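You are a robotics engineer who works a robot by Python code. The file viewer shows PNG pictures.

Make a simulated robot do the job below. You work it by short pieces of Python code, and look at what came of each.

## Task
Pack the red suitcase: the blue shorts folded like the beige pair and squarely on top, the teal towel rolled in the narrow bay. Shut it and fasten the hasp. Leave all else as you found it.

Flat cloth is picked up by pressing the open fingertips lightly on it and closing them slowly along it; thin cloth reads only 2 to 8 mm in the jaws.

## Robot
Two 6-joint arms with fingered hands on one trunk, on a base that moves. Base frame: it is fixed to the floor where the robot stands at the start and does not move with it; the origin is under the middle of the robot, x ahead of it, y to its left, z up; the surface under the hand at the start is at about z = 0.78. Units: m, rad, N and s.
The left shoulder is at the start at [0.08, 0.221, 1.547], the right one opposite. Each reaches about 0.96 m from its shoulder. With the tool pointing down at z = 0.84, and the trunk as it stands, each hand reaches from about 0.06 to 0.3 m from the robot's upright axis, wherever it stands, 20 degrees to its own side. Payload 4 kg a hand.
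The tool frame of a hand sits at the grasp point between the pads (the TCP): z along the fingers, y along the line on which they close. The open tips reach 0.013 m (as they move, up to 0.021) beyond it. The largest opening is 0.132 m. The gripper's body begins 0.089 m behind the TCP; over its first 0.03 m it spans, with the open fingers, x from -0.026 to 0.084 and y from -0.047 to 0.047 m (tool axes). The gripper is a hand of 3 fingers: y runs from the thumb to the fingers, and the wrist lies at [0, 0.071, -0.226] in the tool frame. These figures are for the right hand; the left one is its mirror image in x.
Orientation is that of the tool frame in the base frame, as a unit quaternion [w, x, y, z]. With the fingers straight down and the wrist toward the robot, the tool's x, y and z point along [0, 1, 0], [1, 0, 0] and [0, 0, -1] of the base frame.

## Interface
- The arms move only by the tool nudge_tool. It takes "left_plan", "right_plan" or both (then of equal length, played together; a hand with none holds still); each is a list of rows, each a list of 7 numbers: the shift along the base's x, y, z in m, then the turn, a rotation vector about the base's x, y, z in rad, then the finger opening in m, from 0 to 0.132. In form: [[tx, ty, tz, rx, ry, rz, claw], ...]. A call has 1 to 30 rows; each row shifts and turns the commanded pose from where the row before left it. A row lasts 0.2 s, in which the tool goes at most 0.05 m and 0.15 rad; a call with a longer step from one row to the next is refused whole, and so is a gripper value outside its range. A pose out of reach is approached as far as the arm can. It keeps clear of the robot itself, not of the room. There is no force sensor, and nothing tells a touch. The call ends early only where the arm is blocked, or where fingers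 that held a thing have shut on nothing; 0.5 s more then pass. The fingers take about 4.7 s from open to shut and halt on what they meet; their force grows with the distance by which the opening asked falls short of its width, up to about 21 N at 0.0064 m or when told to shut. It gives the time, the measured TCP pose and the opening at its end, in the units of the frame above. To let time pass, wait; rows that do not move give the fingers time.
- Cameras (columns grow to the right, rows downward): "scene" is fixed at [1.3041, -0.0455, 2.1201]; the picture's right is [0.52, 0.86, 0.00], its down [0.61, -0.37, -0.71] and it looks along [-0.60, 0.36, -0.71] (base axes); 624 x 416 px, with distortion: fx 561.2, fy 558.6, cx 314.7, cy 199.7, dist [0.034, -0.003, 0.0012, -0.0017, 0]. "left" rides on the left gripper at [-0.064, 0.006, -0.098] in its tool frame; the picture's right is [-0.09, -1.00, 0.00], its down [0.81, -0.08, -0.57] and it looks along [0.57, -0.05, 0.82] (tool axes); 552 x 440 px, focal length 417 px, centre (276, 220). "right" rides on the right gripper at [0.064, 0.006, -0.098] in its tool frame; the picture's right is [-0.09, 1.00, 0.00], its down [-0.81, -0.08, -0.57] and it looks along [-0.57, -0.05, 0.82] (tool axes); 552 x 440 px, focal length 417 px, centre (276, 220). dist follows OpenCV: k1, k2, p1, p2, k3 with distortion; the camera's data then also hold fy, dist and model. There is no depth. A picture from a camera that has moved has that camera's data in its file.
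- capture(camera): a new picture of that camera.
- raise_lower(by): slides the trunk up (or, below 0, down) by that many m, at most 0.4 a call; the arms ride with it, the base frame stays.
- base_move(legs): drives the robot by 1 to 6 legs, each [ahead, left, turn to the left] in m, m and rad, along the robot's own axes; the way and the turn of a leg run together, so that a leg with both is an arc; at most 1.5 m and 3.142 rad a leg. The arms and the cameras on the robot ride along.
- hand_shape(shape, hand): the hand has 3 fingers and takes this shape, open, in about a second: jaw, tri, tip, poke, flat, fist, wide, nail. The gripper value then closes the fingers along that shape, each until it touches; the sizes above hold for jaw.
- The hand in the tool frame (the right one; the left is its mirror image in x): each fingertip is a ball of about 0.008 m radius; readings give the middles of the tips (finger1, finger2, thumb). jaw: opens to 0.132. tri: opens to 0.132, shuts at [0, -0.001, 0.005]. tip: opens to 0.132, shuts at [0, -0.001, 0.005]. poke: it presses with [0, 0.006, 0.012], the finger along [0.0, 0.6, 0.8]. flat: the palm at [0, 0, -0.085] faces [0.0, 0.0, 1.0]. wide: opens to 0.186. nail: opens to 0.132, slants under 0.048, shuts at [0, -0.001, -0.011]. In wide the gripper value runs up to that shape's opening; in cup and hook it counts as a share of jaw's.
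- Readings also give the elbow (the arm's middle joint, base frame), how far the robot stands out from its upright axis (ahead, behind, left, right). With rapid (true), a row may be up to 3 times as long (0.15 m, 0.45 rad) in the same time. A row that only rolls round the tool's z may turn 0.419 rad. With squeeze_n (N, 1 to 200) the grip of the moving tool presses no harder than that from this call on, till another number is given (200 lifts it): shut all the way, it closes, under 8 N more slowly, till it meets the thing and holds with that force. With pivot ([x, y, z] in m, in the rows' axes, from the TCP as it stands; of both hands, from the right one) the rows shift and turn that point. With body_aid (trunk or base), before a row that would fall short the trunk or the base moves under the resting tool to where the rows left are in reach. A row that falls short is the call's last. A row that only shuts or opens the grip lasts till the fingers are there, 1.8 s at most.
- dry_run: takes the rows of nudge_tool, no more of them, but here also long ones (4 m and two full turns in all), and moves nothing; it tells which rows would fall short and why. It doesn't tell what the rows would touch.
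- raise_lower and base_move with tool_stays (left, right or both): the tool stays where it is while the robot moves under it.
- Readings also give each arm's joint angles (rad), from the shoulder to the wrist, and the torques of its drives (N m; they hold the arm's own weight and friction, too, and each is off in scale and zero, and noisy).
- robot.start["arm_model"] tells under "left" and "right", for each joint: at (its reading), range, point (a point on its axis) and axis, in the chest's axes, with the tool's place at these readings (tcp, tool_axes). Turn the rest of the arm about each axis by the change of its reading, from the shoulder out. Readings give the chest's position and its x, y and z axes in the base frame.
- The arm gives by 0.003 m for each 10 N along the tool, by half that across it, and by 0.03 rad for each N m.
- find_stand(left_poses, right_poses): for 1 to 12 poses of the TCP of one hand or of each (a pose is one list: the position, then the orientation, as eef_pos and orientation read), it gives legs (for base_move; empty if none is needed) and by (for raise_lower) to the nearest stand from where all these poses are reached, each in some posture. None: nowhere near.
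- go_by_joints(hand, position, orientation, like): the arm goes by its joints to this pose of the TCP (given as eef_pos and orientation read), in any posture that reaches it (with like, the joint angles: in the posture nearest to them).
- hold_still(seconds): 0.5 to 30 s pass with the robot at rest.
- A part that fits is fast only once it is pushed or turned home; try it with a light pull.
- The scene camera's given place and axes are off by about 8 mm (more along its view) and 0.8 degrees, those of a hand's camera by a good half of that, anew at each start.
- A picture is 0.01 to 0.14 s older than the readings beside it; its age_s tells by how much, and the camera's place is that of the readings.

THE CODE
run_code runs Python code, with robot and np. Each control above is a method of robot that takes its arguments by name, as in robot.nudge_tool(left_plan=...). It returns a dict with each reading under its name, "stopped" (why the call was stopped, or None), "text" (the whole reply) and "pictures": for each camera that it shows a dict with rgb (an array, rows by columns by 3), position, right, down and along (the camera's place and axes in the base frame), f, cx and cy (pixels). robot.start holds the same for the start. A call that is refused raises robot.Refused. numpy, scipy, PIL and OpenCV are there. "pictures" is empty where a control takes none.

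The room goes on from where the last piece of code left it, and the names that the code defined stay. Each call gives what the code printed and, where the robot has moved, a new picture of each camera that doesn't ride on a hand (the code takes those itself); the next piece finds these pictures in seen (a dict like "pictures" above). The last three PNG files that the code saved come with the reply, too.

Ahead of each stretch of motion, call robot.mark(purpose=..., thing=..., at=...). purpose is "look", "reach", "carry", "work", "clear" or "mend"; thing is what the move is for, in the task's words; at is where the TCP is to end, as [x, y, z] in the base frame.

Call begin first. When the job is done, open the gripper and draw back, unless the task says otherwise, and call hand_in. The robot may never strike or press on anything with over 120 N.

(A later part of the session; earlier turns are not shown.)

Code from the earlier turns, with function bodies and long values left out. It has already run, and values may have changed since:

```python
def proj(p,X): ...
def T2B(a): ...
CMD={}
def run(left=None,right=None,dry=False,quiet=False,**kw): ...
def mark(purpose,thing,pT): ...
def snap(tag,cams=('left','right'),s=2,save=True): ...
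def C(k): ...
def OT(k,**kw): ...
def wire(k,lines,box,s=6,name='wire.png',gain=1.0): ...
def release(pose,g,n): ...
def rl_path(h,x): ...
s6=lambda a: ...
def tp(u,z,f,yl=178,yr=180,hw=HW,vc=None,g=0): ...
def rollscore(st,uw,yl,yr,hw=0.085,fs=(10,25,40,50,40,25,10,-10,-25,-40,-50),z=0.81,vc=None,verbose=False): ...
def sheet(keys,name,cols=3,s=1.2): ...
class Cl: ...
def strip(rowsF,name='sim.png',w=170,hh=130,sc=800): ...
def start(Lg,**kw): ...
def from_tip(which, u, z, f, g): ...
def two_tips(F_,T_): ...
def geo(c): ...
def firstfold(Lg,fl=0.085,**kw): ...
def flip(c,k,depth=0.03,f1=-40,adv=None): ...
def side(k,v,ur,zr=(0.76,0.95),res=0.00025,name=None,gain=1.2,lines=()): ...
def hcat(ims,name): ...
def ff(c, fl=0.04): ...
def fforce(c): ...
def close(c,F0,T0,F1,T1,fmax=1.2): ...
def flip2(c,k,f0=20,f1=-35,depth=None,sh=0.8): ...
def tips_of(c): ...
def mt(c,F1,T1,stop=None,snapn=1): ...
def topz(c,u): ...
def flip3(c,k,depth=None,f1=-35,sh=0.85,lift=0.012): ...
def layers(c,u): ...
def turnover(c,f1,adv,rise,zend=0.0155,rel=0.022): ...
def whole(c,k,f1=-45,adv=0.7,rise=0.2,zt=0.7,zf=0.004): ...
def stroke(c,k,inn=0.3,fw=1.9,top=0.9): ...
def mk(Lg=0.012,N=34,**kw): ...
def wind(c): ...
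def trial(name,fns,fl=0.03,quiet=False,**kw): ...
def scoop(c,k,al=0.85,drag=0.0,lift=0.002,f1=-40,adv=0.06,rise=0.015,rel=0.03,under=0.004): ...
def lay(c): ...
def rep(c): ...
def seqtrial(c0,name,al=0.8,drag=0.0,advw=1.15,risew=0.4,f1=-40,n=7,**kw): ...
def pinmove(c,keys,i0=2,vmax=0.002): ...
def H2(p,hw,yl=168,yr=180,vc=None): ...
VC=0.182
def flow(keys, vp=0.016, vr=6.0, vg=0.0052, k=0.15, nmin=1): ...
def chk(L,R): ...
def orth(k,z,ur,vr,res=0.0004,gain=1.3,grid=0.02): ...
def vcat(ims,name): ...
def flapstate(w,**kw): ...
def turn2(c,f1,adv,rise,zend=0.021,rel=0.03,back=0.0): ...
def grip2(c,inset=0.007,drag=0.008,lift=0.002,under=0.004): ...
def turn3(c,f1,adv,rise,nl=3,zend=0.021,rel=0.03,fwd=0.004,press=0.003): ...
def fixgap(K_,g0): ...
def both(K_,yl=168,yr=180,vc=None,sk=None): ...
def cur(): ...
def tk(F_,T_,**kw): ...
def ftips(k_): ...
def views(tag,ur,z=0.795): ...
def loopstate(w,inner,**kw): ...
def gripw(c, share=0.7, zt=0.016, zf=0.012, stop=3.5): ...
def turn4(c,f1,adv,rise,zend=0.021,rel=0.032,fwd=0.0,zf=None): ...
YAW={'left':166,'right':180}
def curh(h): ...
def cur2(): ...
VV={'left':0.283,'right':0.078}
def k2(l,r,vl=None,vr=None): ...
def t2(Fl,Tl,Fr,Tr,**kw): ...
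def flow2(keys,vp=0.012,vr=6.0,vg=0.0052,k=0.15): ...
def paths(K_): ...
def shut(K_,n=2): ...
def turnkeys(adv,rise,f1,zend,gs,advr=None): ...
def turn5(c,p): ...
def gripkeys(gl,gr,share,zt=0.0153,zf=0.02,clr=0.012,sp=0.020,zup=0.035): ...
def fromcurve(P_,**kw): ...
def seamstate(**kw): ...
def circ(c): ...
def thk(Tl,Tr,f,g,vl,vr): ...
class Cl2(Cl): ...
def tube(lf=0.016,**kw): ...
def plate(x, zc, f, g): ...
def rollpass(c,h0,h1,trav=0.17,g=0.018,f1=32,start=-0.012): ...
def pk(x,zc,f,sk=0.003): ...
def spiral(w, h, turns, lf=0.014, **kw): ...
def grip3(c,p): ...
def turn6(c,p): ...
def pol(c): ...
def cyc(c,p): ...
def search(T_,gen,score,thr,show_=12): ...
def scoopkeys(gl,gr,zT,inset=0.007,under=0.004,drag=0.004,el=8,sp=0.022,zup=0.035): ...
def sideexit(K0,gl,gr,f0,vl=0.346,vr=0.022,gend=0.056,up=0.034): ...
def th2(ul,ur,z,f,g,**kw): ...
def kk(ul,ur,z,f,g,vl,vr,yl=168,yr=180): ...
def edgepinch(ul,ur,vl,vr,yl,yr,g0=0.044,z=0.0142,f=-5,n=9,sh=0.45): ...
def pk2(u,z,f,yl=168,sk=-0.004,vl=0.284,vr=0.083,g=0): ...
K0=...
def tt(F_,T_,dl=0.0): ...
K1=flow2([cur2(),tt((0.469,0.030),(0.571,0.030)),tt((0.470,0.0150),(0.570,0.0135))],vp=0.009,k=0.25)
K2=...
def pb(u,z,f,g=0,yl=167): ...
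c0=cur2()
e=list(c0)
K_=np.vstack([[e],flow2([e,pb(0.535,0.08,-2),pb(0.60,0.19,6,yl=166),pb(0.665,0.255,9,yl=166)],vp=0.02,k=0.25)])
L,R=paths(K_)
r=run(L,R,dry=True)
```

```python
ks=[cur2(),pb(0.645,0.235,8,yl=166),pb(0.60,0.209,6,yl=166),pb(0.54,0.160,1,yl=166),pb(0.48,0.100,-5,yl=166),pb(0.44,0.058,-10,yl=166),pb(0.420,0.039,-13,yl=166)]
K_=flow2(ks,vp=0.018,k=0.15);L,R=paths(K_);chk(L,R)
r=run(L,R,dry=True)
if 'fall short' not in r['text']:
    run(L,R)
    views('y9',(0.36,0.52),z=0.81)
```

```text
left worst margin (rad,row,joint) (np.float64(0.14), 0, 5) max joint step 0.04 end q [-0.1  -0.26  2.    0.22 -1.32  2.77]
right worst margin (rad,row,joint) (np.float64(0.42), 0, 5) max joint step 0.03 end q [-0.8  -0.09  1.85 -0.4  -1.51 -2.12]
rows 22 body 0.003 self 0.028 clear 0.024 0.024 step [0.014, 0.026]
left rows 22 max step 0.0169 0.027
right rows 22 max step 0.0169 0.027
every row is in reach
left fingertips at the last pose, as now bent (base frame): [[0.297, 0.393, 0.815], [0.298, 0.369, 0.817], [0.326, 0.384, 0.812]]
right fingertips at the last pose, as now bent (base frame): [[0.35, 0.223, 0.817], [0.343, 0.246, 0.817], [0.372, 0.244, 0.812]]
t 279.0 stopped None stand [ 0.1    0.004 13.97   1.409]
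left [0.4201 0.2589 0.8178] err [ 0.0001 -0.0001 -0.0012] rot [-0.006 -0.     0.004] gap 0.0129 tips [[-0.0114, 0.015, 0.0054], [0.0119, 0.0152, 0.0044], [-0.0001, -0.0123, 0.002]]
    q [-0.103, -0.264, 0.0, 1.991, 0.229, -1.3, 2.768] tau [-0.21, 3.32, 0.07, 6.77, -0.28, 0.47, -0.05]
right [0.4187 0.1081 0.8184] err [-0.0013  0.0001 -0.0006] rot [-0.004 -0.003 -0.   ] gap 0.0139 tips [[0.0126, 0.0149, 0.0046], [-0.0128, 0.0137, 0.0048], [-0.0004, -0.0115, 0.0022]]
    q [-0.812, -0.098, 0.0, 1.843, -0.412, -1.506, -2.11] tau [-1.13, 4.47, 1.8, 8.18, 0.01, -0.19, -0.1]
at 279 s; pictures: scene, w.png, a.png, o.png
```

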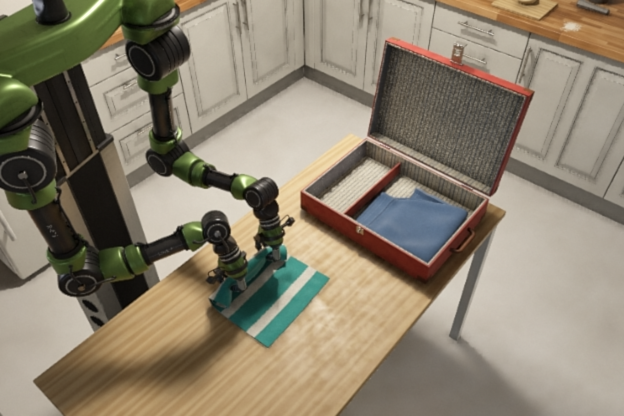

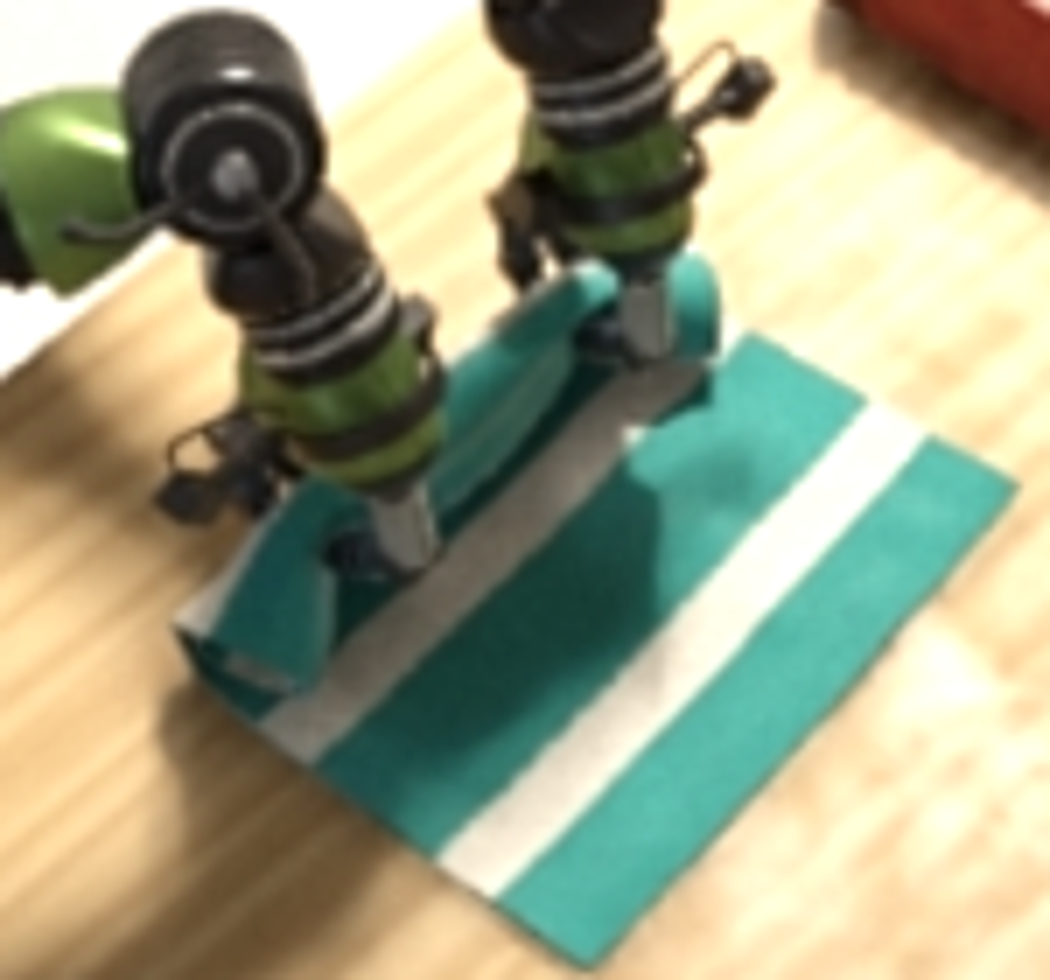

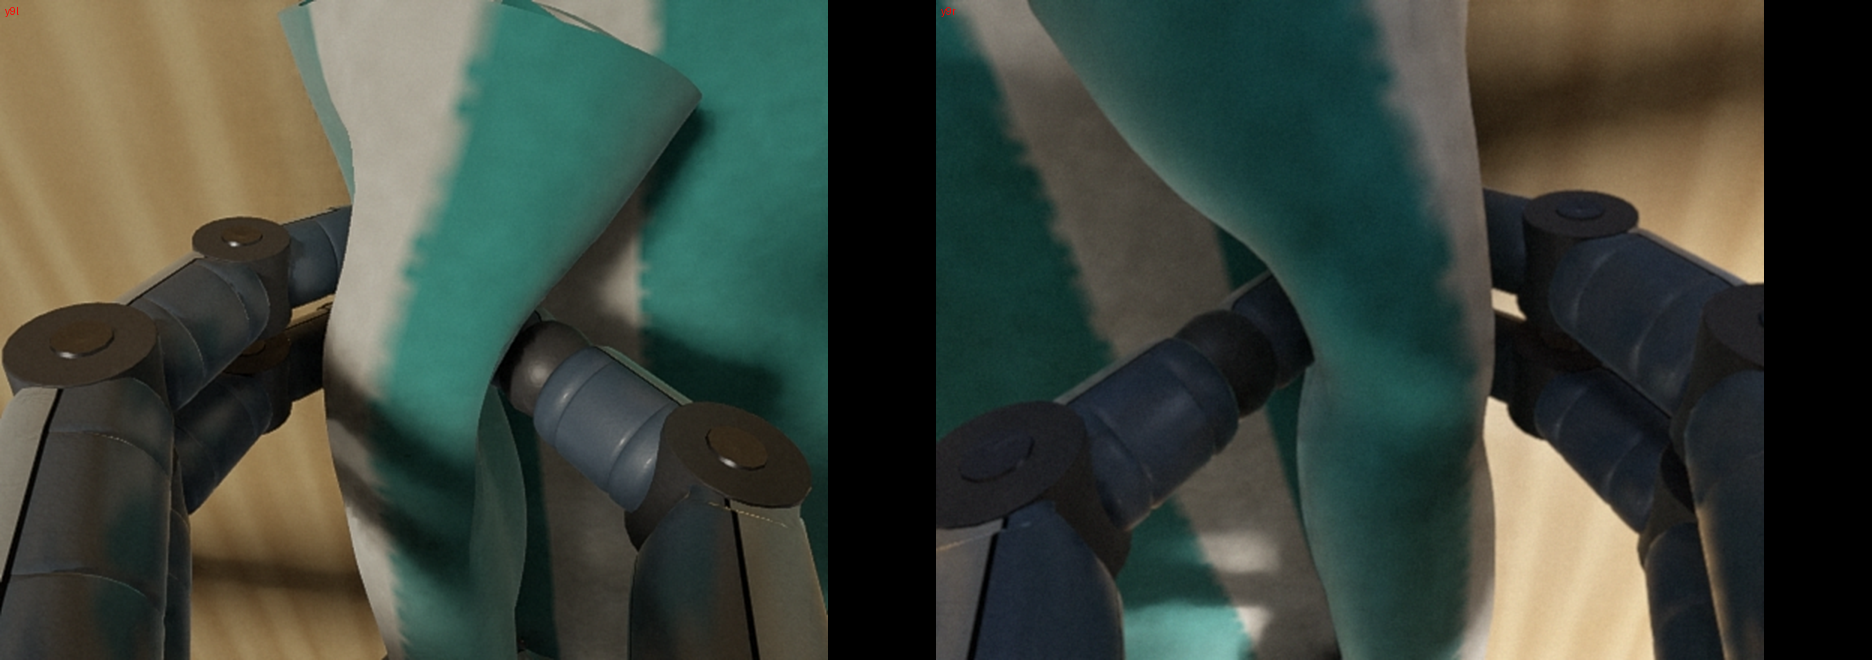

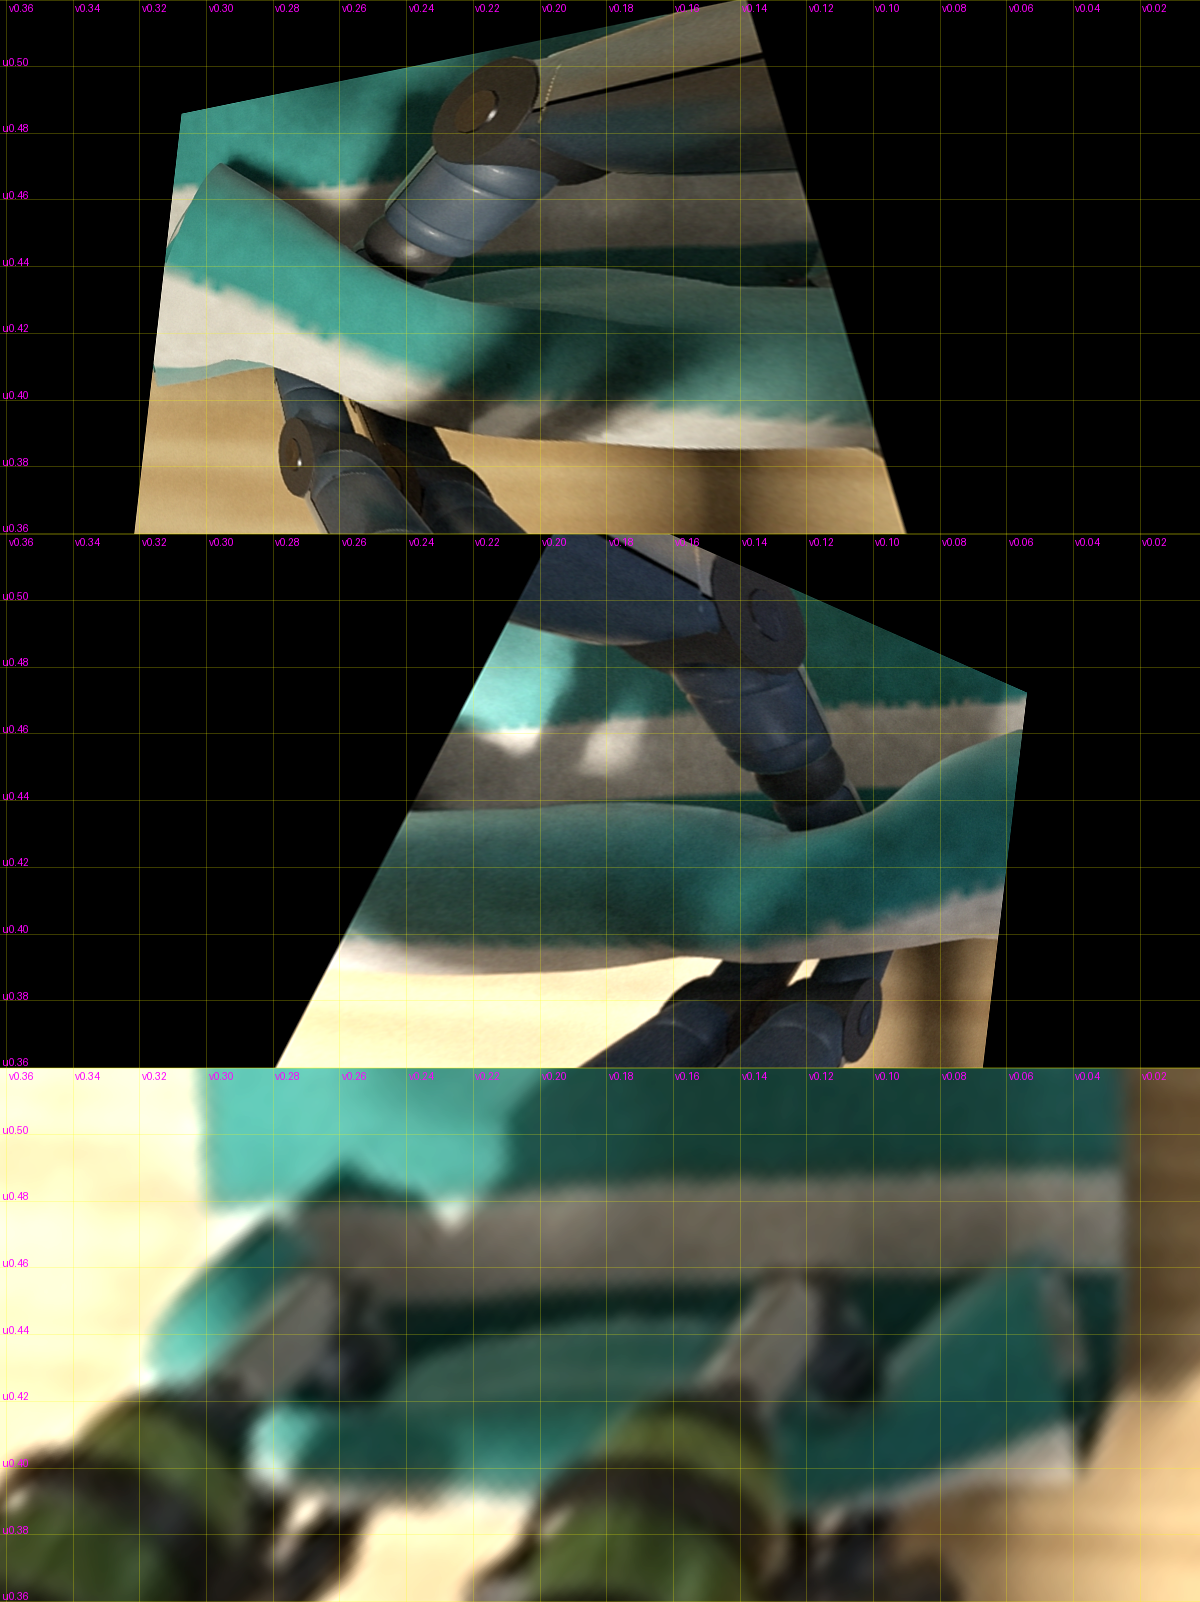

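```python
YAW.update(left=166)
k1=tt((0.404,0.032),(0.431,0.020));k1c=list(k1);k1c[3]=k1c[9]=0
K1=flow2([cur2(),k1c],vp=0.006,k=0.2);k1[3]=k1[9]=0.016
K2=flow2([k1,tt((0.398,0.026),(0.448,0.0185)),tt((0.389,0.024),(0.473,0.019)),tt((0.385,0.033),(0.481,0.033)),tt((0.392,0.066),(0.488,0.066))],vp=0.012,vg=0.0052,k=0.05)
K_=np.vstack([K1,[k1],K2]);L,R=paths(K_);chk(L,R);print(np.round(K_[:,6:10],4).tolist())
r=run(L,R,dry=True)
if 'fall short' not in r['text']:
    run(L,R,squeeze_n=200)
    views('A0',(0.36,0.52),z=0.80)
```

```text
left worst margin (rad,row,joint) (np.float64(0.18), 2, 5) max joint step 0.09 end q [-0.09 -0.34  2.12  0.28 -1.15  2.71]
right worst margin (rad,row,joint) (np.float64(0.45), 3, 4) max joint step 0.08 end q [-0.88 -0.12  1.94 -0.62 -1.49 -2.07]
rows 20 body 0.016 self 0.034 clear 0.01 0.01 step [0.012, 0.084]
[[0.4198, 0.0361, -16.6336, 0.0], [0.4196, 0.0331, -20.3289, 0.0], [0.4193, 0.0301, -23.9625, 0.0], [0.4193, 0.0301, -23.9625, 0.016], [0.4203, 0.0292, -19.7529, 0.0199], [0.4214, 0.028, -14.6777, 0.025], [0.4226, 0.0271, -10.6575, 0.03], [0.4238, 0.0267, -8.3879, 0.0351], [0.425, 0.0265, -7.2437, 0.0401], [0.4262, 0.0263, -6.4254, 0.0452], [0.4274, 0.0262, -5.8088, 0.0503], [0.4286, 0.0261, -5.2699, 0.0553], [0.4298, 0.026, -4.6846, 0.0604], [0.4308, 0.026, -3.9287, 0.0654], [0.4316, 0.0267, -2.7488, 0.0708], [0.4322, 0.0315, -0.8674, 0.0773], [0.4331, 0.0383, 0.0, 0.08], [0.4349, 0.0473, 0.0, 0.08], [0.4375, 0.0595, 0.0, 0.08], [0.44, 0.0705, 0.0, 0.08]]
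left rows 20 max step 0.0124 0.089
right rows 20 max step 0.0124 0.089
every row is in reach
left fingertips at the last pose, as now bent (base frame): [[0.316, 0.4, 0.844], [0.317, 0.376, 0.845], [0.344, 0.391, 0.846]]
right fingertips at the last pose, as now bent (base frame): [[0.369, 0.23, 0.845], [0.362, 0.253, 0.845], [0.39, 0.25, 0.848]]
t 283.4 stopped None stand [ 0.1    0.004 13.975  1.409]
left [0.4403 0.2587 0.849 ] err [ 0.0003 -0.0003 -0.0015] rot [-0.007  0.001  0.001] gap 0.0766 tips [[-0.0115, 0.0456, 0.0044], [0.0124, 0.0455, 0.0048], [0.0002, -0.0476, 0.0039]]
    q [-0.086, -0.346, 0.0, 2.119, 0.284, -1.133, 2.709] tau [-0.77, 3.56, 0.37, 7.14, 0.07, 0.49, 0.05]
right [0.4388 0.1077 0.8502] err [-0.0012 -0.0003 -0.0003] rot [-0.002 -0.004 -0.007] gap 0.0769 tips [[0.0119, 0.0458, 0.0048], [-0.0122, 0.0459, 0.0055], [0.0002, -0.0467, 0.0036]]
    q [-0.897, -0.133, 0.0, 1.941, -0.634, -1.494, -2.047] tau [-0.78, 5.24, 1.65, 8.75, -0.12, -0.05, -0.11]
at 283 s; pictures: scene, w.png, a.png, o.png
```

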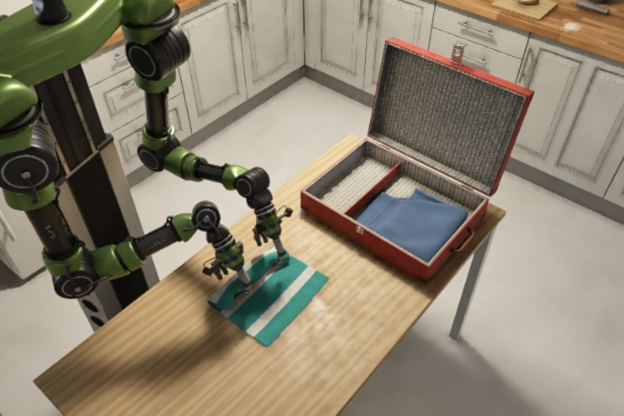

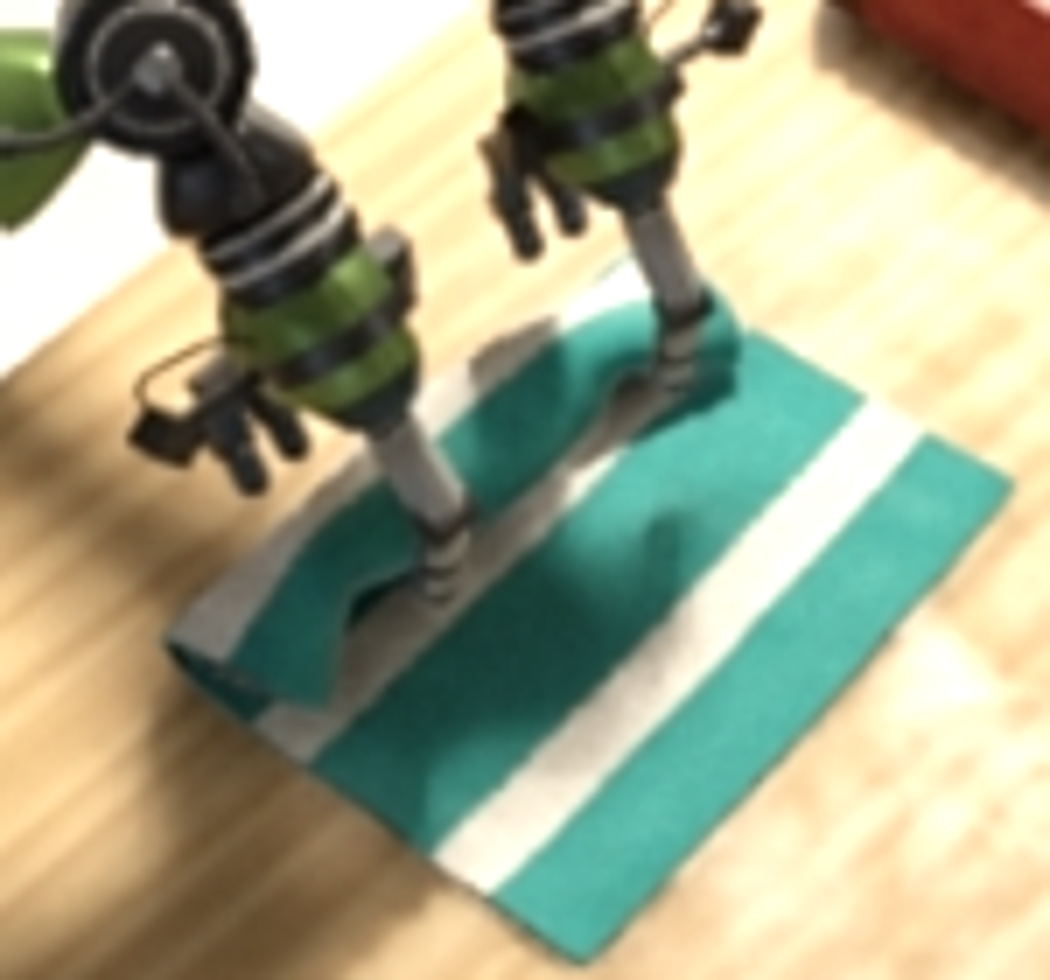

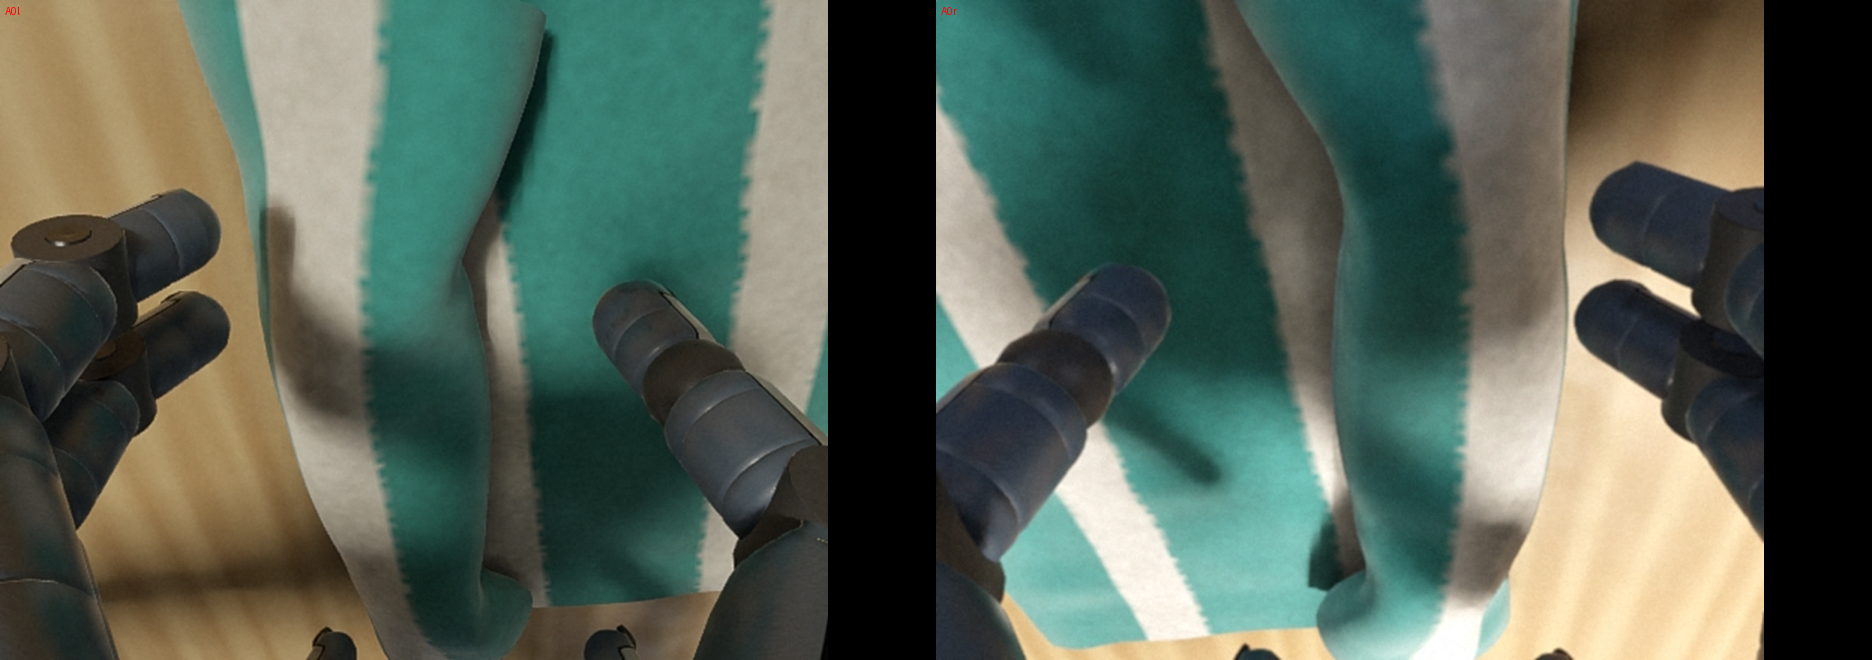

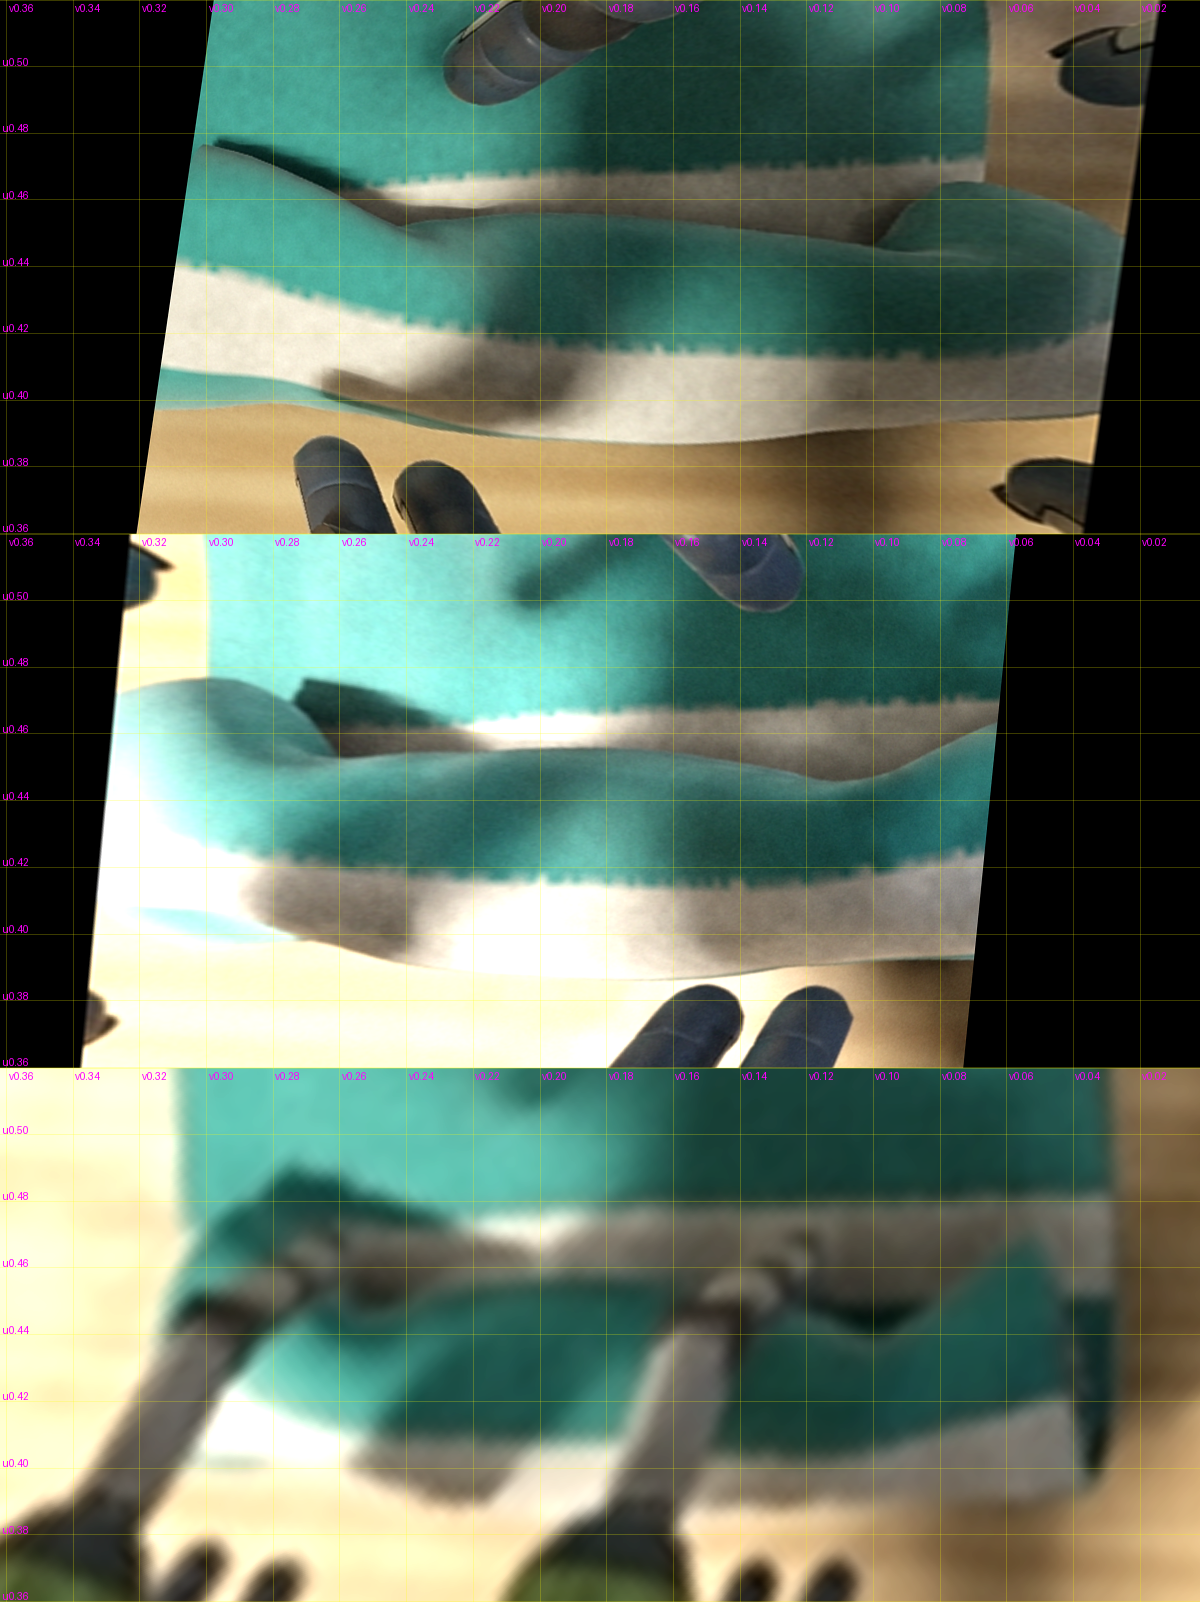

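```python
OT('A0s',z=0.784,ur=(0.36,0.68),vr=(-0.02,0.40),res=0.0005,name='a.png',grid=0.02,gain=1.1)
```

```text
at 283 s; pictures: a.png
```

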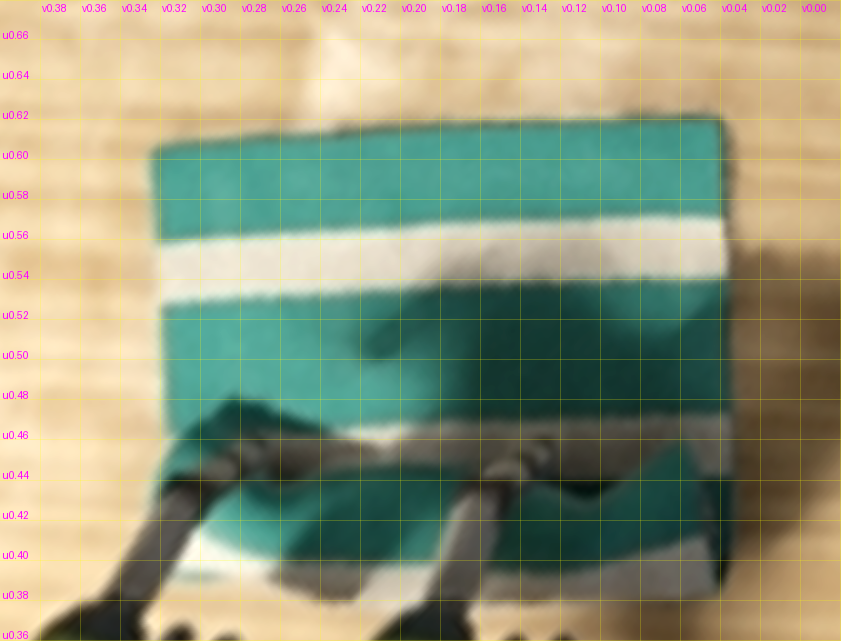

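```python
K_=flow2([cur2(),kk(0.50,0.504,0.075,-2,0.062,0.268,0.099,167),kk(0.575,0.584,0.055,-4,0.047,0.280,0.087,170),kk(0.593,0.603,0.038,-5,0.044,0.283,0.084,172)],vp=0.024,k=0.3)
L,R=paths(K_);chk(L,R)
r=run(L,R,dry=True)
if 'fall short' not in r['text']:
    mark('reach','teal towel',[0.60,VC,0.794])
    run(L,R)
    snap('A1',cams=('left','right','scene'),save=False)
    vcat([orth('A1'+k,0.7845,(0.54,0.66),(0.0,0.36),res=0.0003) for k in 'lr'],'o.png')
    c_=proj(C('A1s'),T2B(np.array([[0.47,VC,0.8]])))[0].astype(int)
    wire('A1s',[],(c_[0]-75,c_[1]-70,c_[0]+75,c_[1]+70),s=7,name='w.png',gain=1.3)
```

```text
left worst margin (rad,row,joint) (np.float64(0.16), 10, 5) max joint step 0.08 end q [-0.11  0.12  1.59  0.18 -1.13  2.84]
right worst margin (rad,row,joint) (np.float64(0.52), 0, 4) max joint step 0.06 end q [-0.46  0.12  1.59 -0.4  -1.25 -2.4 ]
rows 11 body 0.01 self 0.039 clear 0.022 0.022 step [0.017, 0.018]
left rows 11 max step 0.0205 0.021
right rows 11 max step 0.0217 0.01
every row is in reach
left fingertips at the last pose, as now bent (base frame): [[0.42, 0.465, 0.816], [0.424, 0.442, 0.816], [0.513, 0.471, 0.809]]
right fingertips at the last pose, as now bent (base frame): [[0.501, 0.251, 0.816], [0.493, 0.273, 0.816], [0.585, 0.292, 0.809]]
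t 286.2 stopped None stand [ 0.101  0.004 13.97   1.409]
left [0.5934 0.283  0.8167] err [ 0.0004  0.     -0.0013] rot [-0.004 -0.     0.   ] gap 0.0459 tips [[-0.0125, 0.03, 0.0052], [0.0112, 0.0309, 0.0043], [0.0008, -0.0305, 0.004]]
    q [-0.112, 0.108, 0.0, 1.597, 0.185, -1.117, 2.845] tau [0.37, 11.71, 0.12, 6.52, -0.03, 0.68, 0.0]
right [0.6019 0.0838 0.8173] err [-0.0011 -0.0002 -0.0007] rot [-0.002 -0.002 -0.005] gap 0.0449 tips [[0.0117, 0.0312, 0.0046], [-0.0118, 0.0292, 0.0051], [-0.0002, -0.0312, 0.0038]]
    q [-0.468, 0.106, 0.0, 1.6, -0.412, -1.244, -2.384] tau [-0.7, 10.0, 1.64, 8.36, 0.06, -0.01, -0.14]
at 286 s; pictures: scene, o.png, w.png
```

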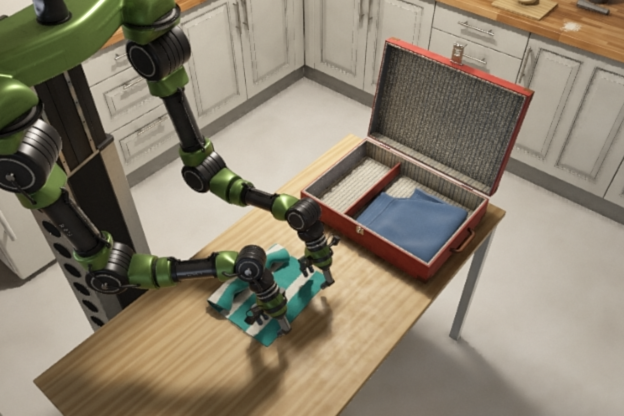

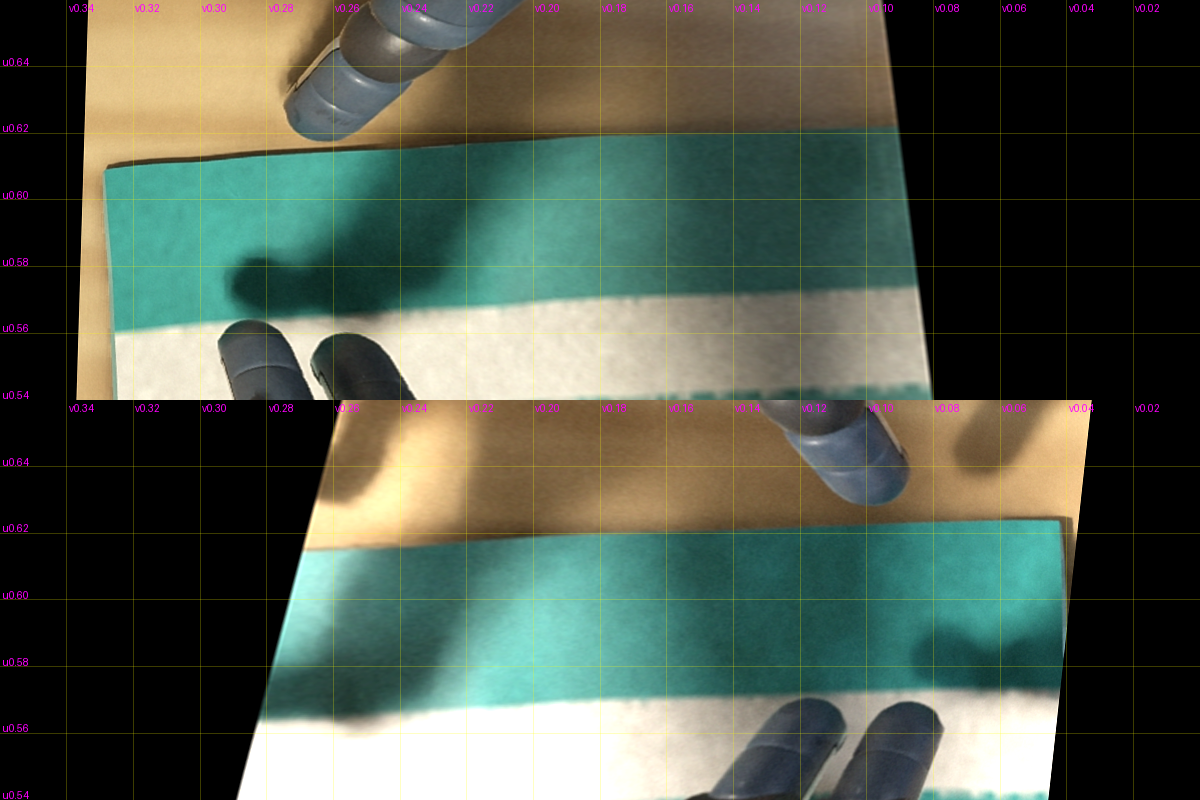

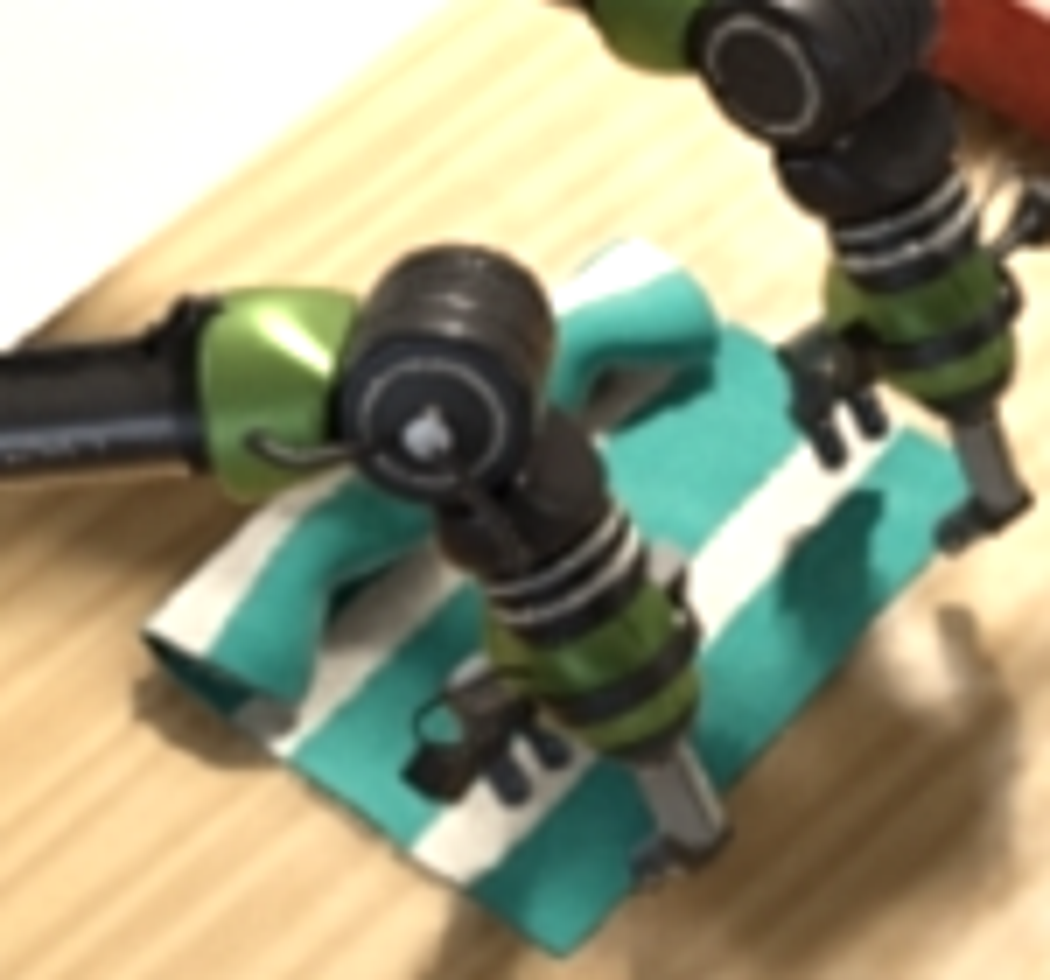

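```python
K_=edgepinch(0.593,0.6042,0.284,0.085,174,180,g0=CMD['left'][2]);L,R=paths(K_);chk(L,R)
r=run(L,R,dry=True)
if 'fall short' not in r['text']:
    run(L,R)
    snap('A2',cams=('left','right','scene'),save=False);sheet(['A2l','A2r'],'a.png',cols=2,s=1.3)
    OT('A2s',z=0.80,ur=(0.36,0.68),vr=(-0.02,0.40),res=0.0005,name='o.png',grid=0.02,gain=1.1)
```

```text
left worst margin (rad,row,joint) (np.float64(0.13), 15, 5) max joint step 0.02 end q [-0.12  0.16  1.47  0.16 -1.04  2.88]
right worst margin (rad,row,joint) (np.float64(0.61), 0, 5) max joint step 0.02 end q [-0.44  0.16  1.47 -0.4  -1.17 -2.39]
rows 16 body 0.021 self 0.069 clear -0.001 -0.001 step [0.006, 0.009]
left rows 16 max step 0.006 0.009
right rows 16 max step 0.006 0.0
every row is in reach
left fingertips at the last pose, as now bent (base frame): [[0.45, 0.473, 0.791], [0.456, 0.45, 0.791], [0.512, 0.475, 0.786]]
right fingertips at the last pose, as now bent (base frame): [[0.532, 0.262, 0.791], [0.525, 0.285, 0.791], [0.586, 0.294, 0.787]]
t 289.8 stopped None stand [ 0.1    0.004 13.97   1.409]
left [0.6099 0.2835 0.7945] err [ 0.0004 -0.0005  0.0003] rot [-0.001  0.007  0.002] gap 0.0122 tips [[-0.0125, 0.0099, 0.0028], [0.0121, 0.0089, 0.0028], [-0.0003, -0.0059, -0.0005]]
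    q [-0.122, 0.159, 0.0, 1.47, 0.157, -1.038, 2.882] tau [-0.69, 11.87, 0.39, 5.62, -0.1, 0.71, -0.12]
right [0.6191 0.0844 0.7953] err [-0.0016 -0.0006  0.0011] rot [-0.    -0.001 -0.005] gap 0.0106 tips [[0.0124, 0.0085, 0.0026], [-0.0119, 0.0091, 0.0043], [-0.0001, -0.0058, -0.0003]]
    q [-0.442, 0.147, 0.0, 1.485, -0.41, -1.168, -2.377] tau [-0.36, 8.74, 1.65, 7.07, -0.3, 0.17, -0.12]
at 290 s; pictures: scene, a.png, o.png
```

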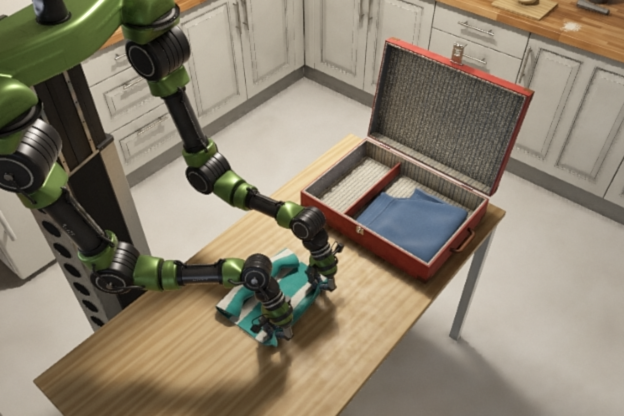

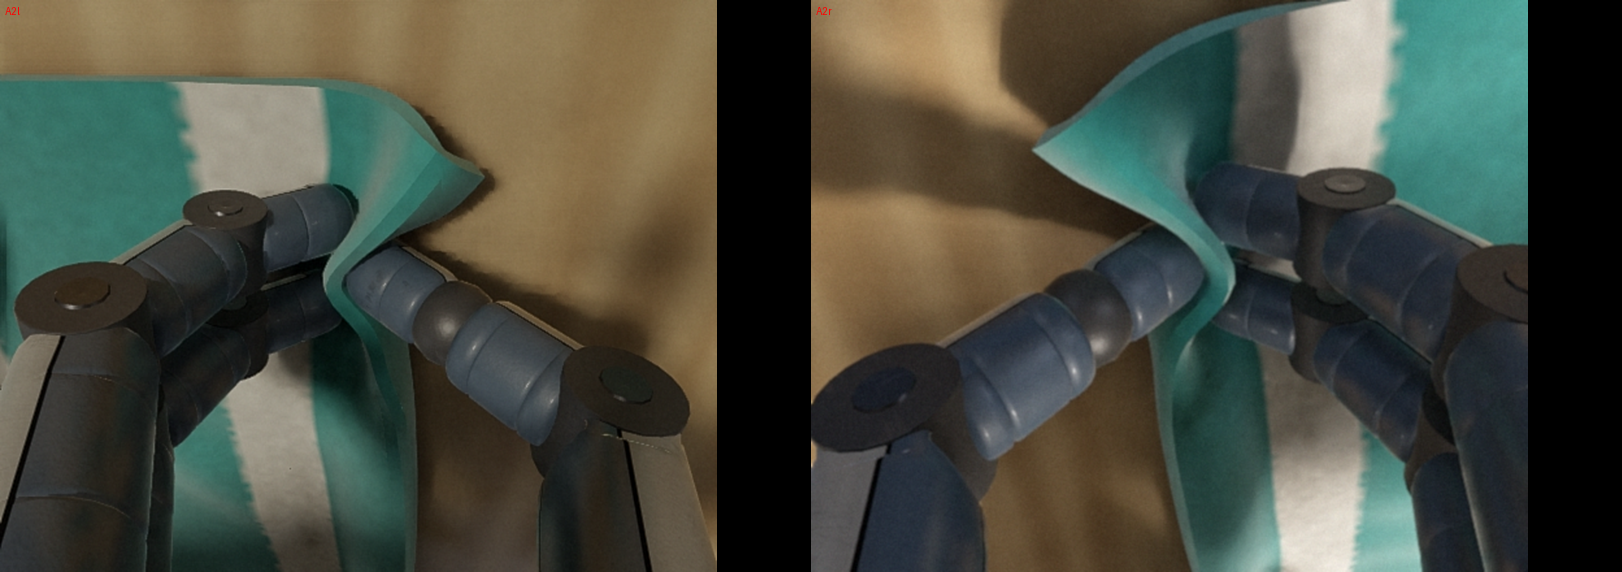

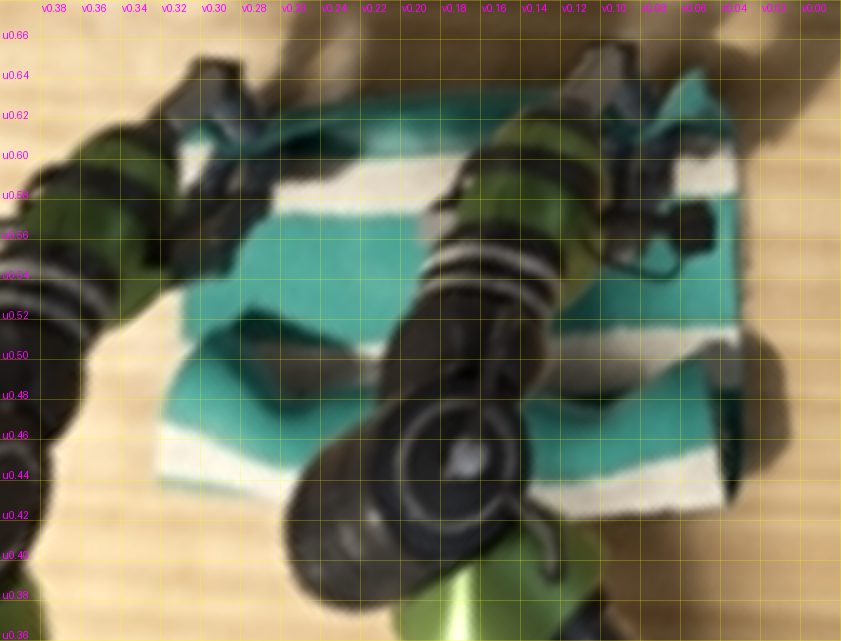

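```python
def pc(u,z,f,yl=168,sk=-0.006,g=0,vl=0.285,vr=0.084): return kk(u+sk,u,z,f,g,vl,vr,yl,180)
ks=[cur2(),pc(0.603,0.055,-5,172,-0.009),pc(0.553,0.108,-2,170,-0.006),pc(0.502,0.134,2,168,-0.004),pc(0.460,0.127,6,167,-0.003),pc(0.424,0.099,10,166,-0.002),pc(0.402,0.068,13,166,-0.002),pc(0.396,0.052,14,166,-0.002)]
K_=flow2(ks,vp=0.016,k=0.15);L,R=paths(K_);chk(L,R)
r=run(L,R,dry=True)
if 'fall short' not in r['text']:
    mark('work','teal towel',[0.396,VC,0.832])
    run(L,R)
    views('A3',(0.36,0.54),z=0.81)
```

```text
left worst margin (rad,row,joint) (np.float64(0.13), 0, 5) max joint step 0.07 end q [ 0.17 -0.59  2.16  0.66 -0.85  2.21]
right worst margin (rad,row,joint) (np.float64(0.45), 15, 2) max joint step 0.06 end q [-1.16 -0.27  1.95 -0.92 -1.5  -1.76]
rows 24 body 0.005 self 0.069 clear 0.005 0.005 step [0.014, 0.024]
left rows 24 max step 0.0153 0.026
right rows 24 max step 0.0157 0.025
every row is in reach
left fingertips at the last pose, as now bent (base frame): [[0.268, 0.41, 0.826], [0.272, 0.386, 0.825], [0.284, 0.399, 0.832]]
right fingertips at the last pose, as now bent (base frame): [[0.341, 0.195, 0.826], [0.334, 0.218, 0.825], [0.351, 0.211, 0.832]]
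t 295.4 stopped None stand [ 0.099  0.004 13.975  1.409]
left [0.3938 0.2846 0.8309] err [-0.0002 -0.0004 -0.0011] rot [-0.006  0.006 -0.002] gap 0.0096 tips [[-0.0117, 0.0088, 0.004], [0.0118, 0.0082, 0.0033], [-0.0003, -0.0059, -0.0005]]
    q [0.166, -0.59, 0.0, 2.147, 0.665, -0.84, 2.201] tau [-0.3, -2.2, -0.09, 7.37, 0.12, 0.49, -0.08]
right [0.3942 0.0835 0.8313] err [-0.0018 -0.0005 -0.0007] rot [ 0.001  0.001 -0.004] gap 0.0099 tips [[0.0122, 0.0082, 0.0027], [-0.0115, 0.0094, 0.0032], [-0.0001, -0.0058, -0.0003]]
    q [-1.176, -0.278, 0.0, 1.944, -0.929, -1.51, -1.733] tau [-0.56, 2.01, 1.62, 8.17, -0.32, -0.13, -0.17]
at 296 s; pictures: scene, w.png, a.png, o.png
```

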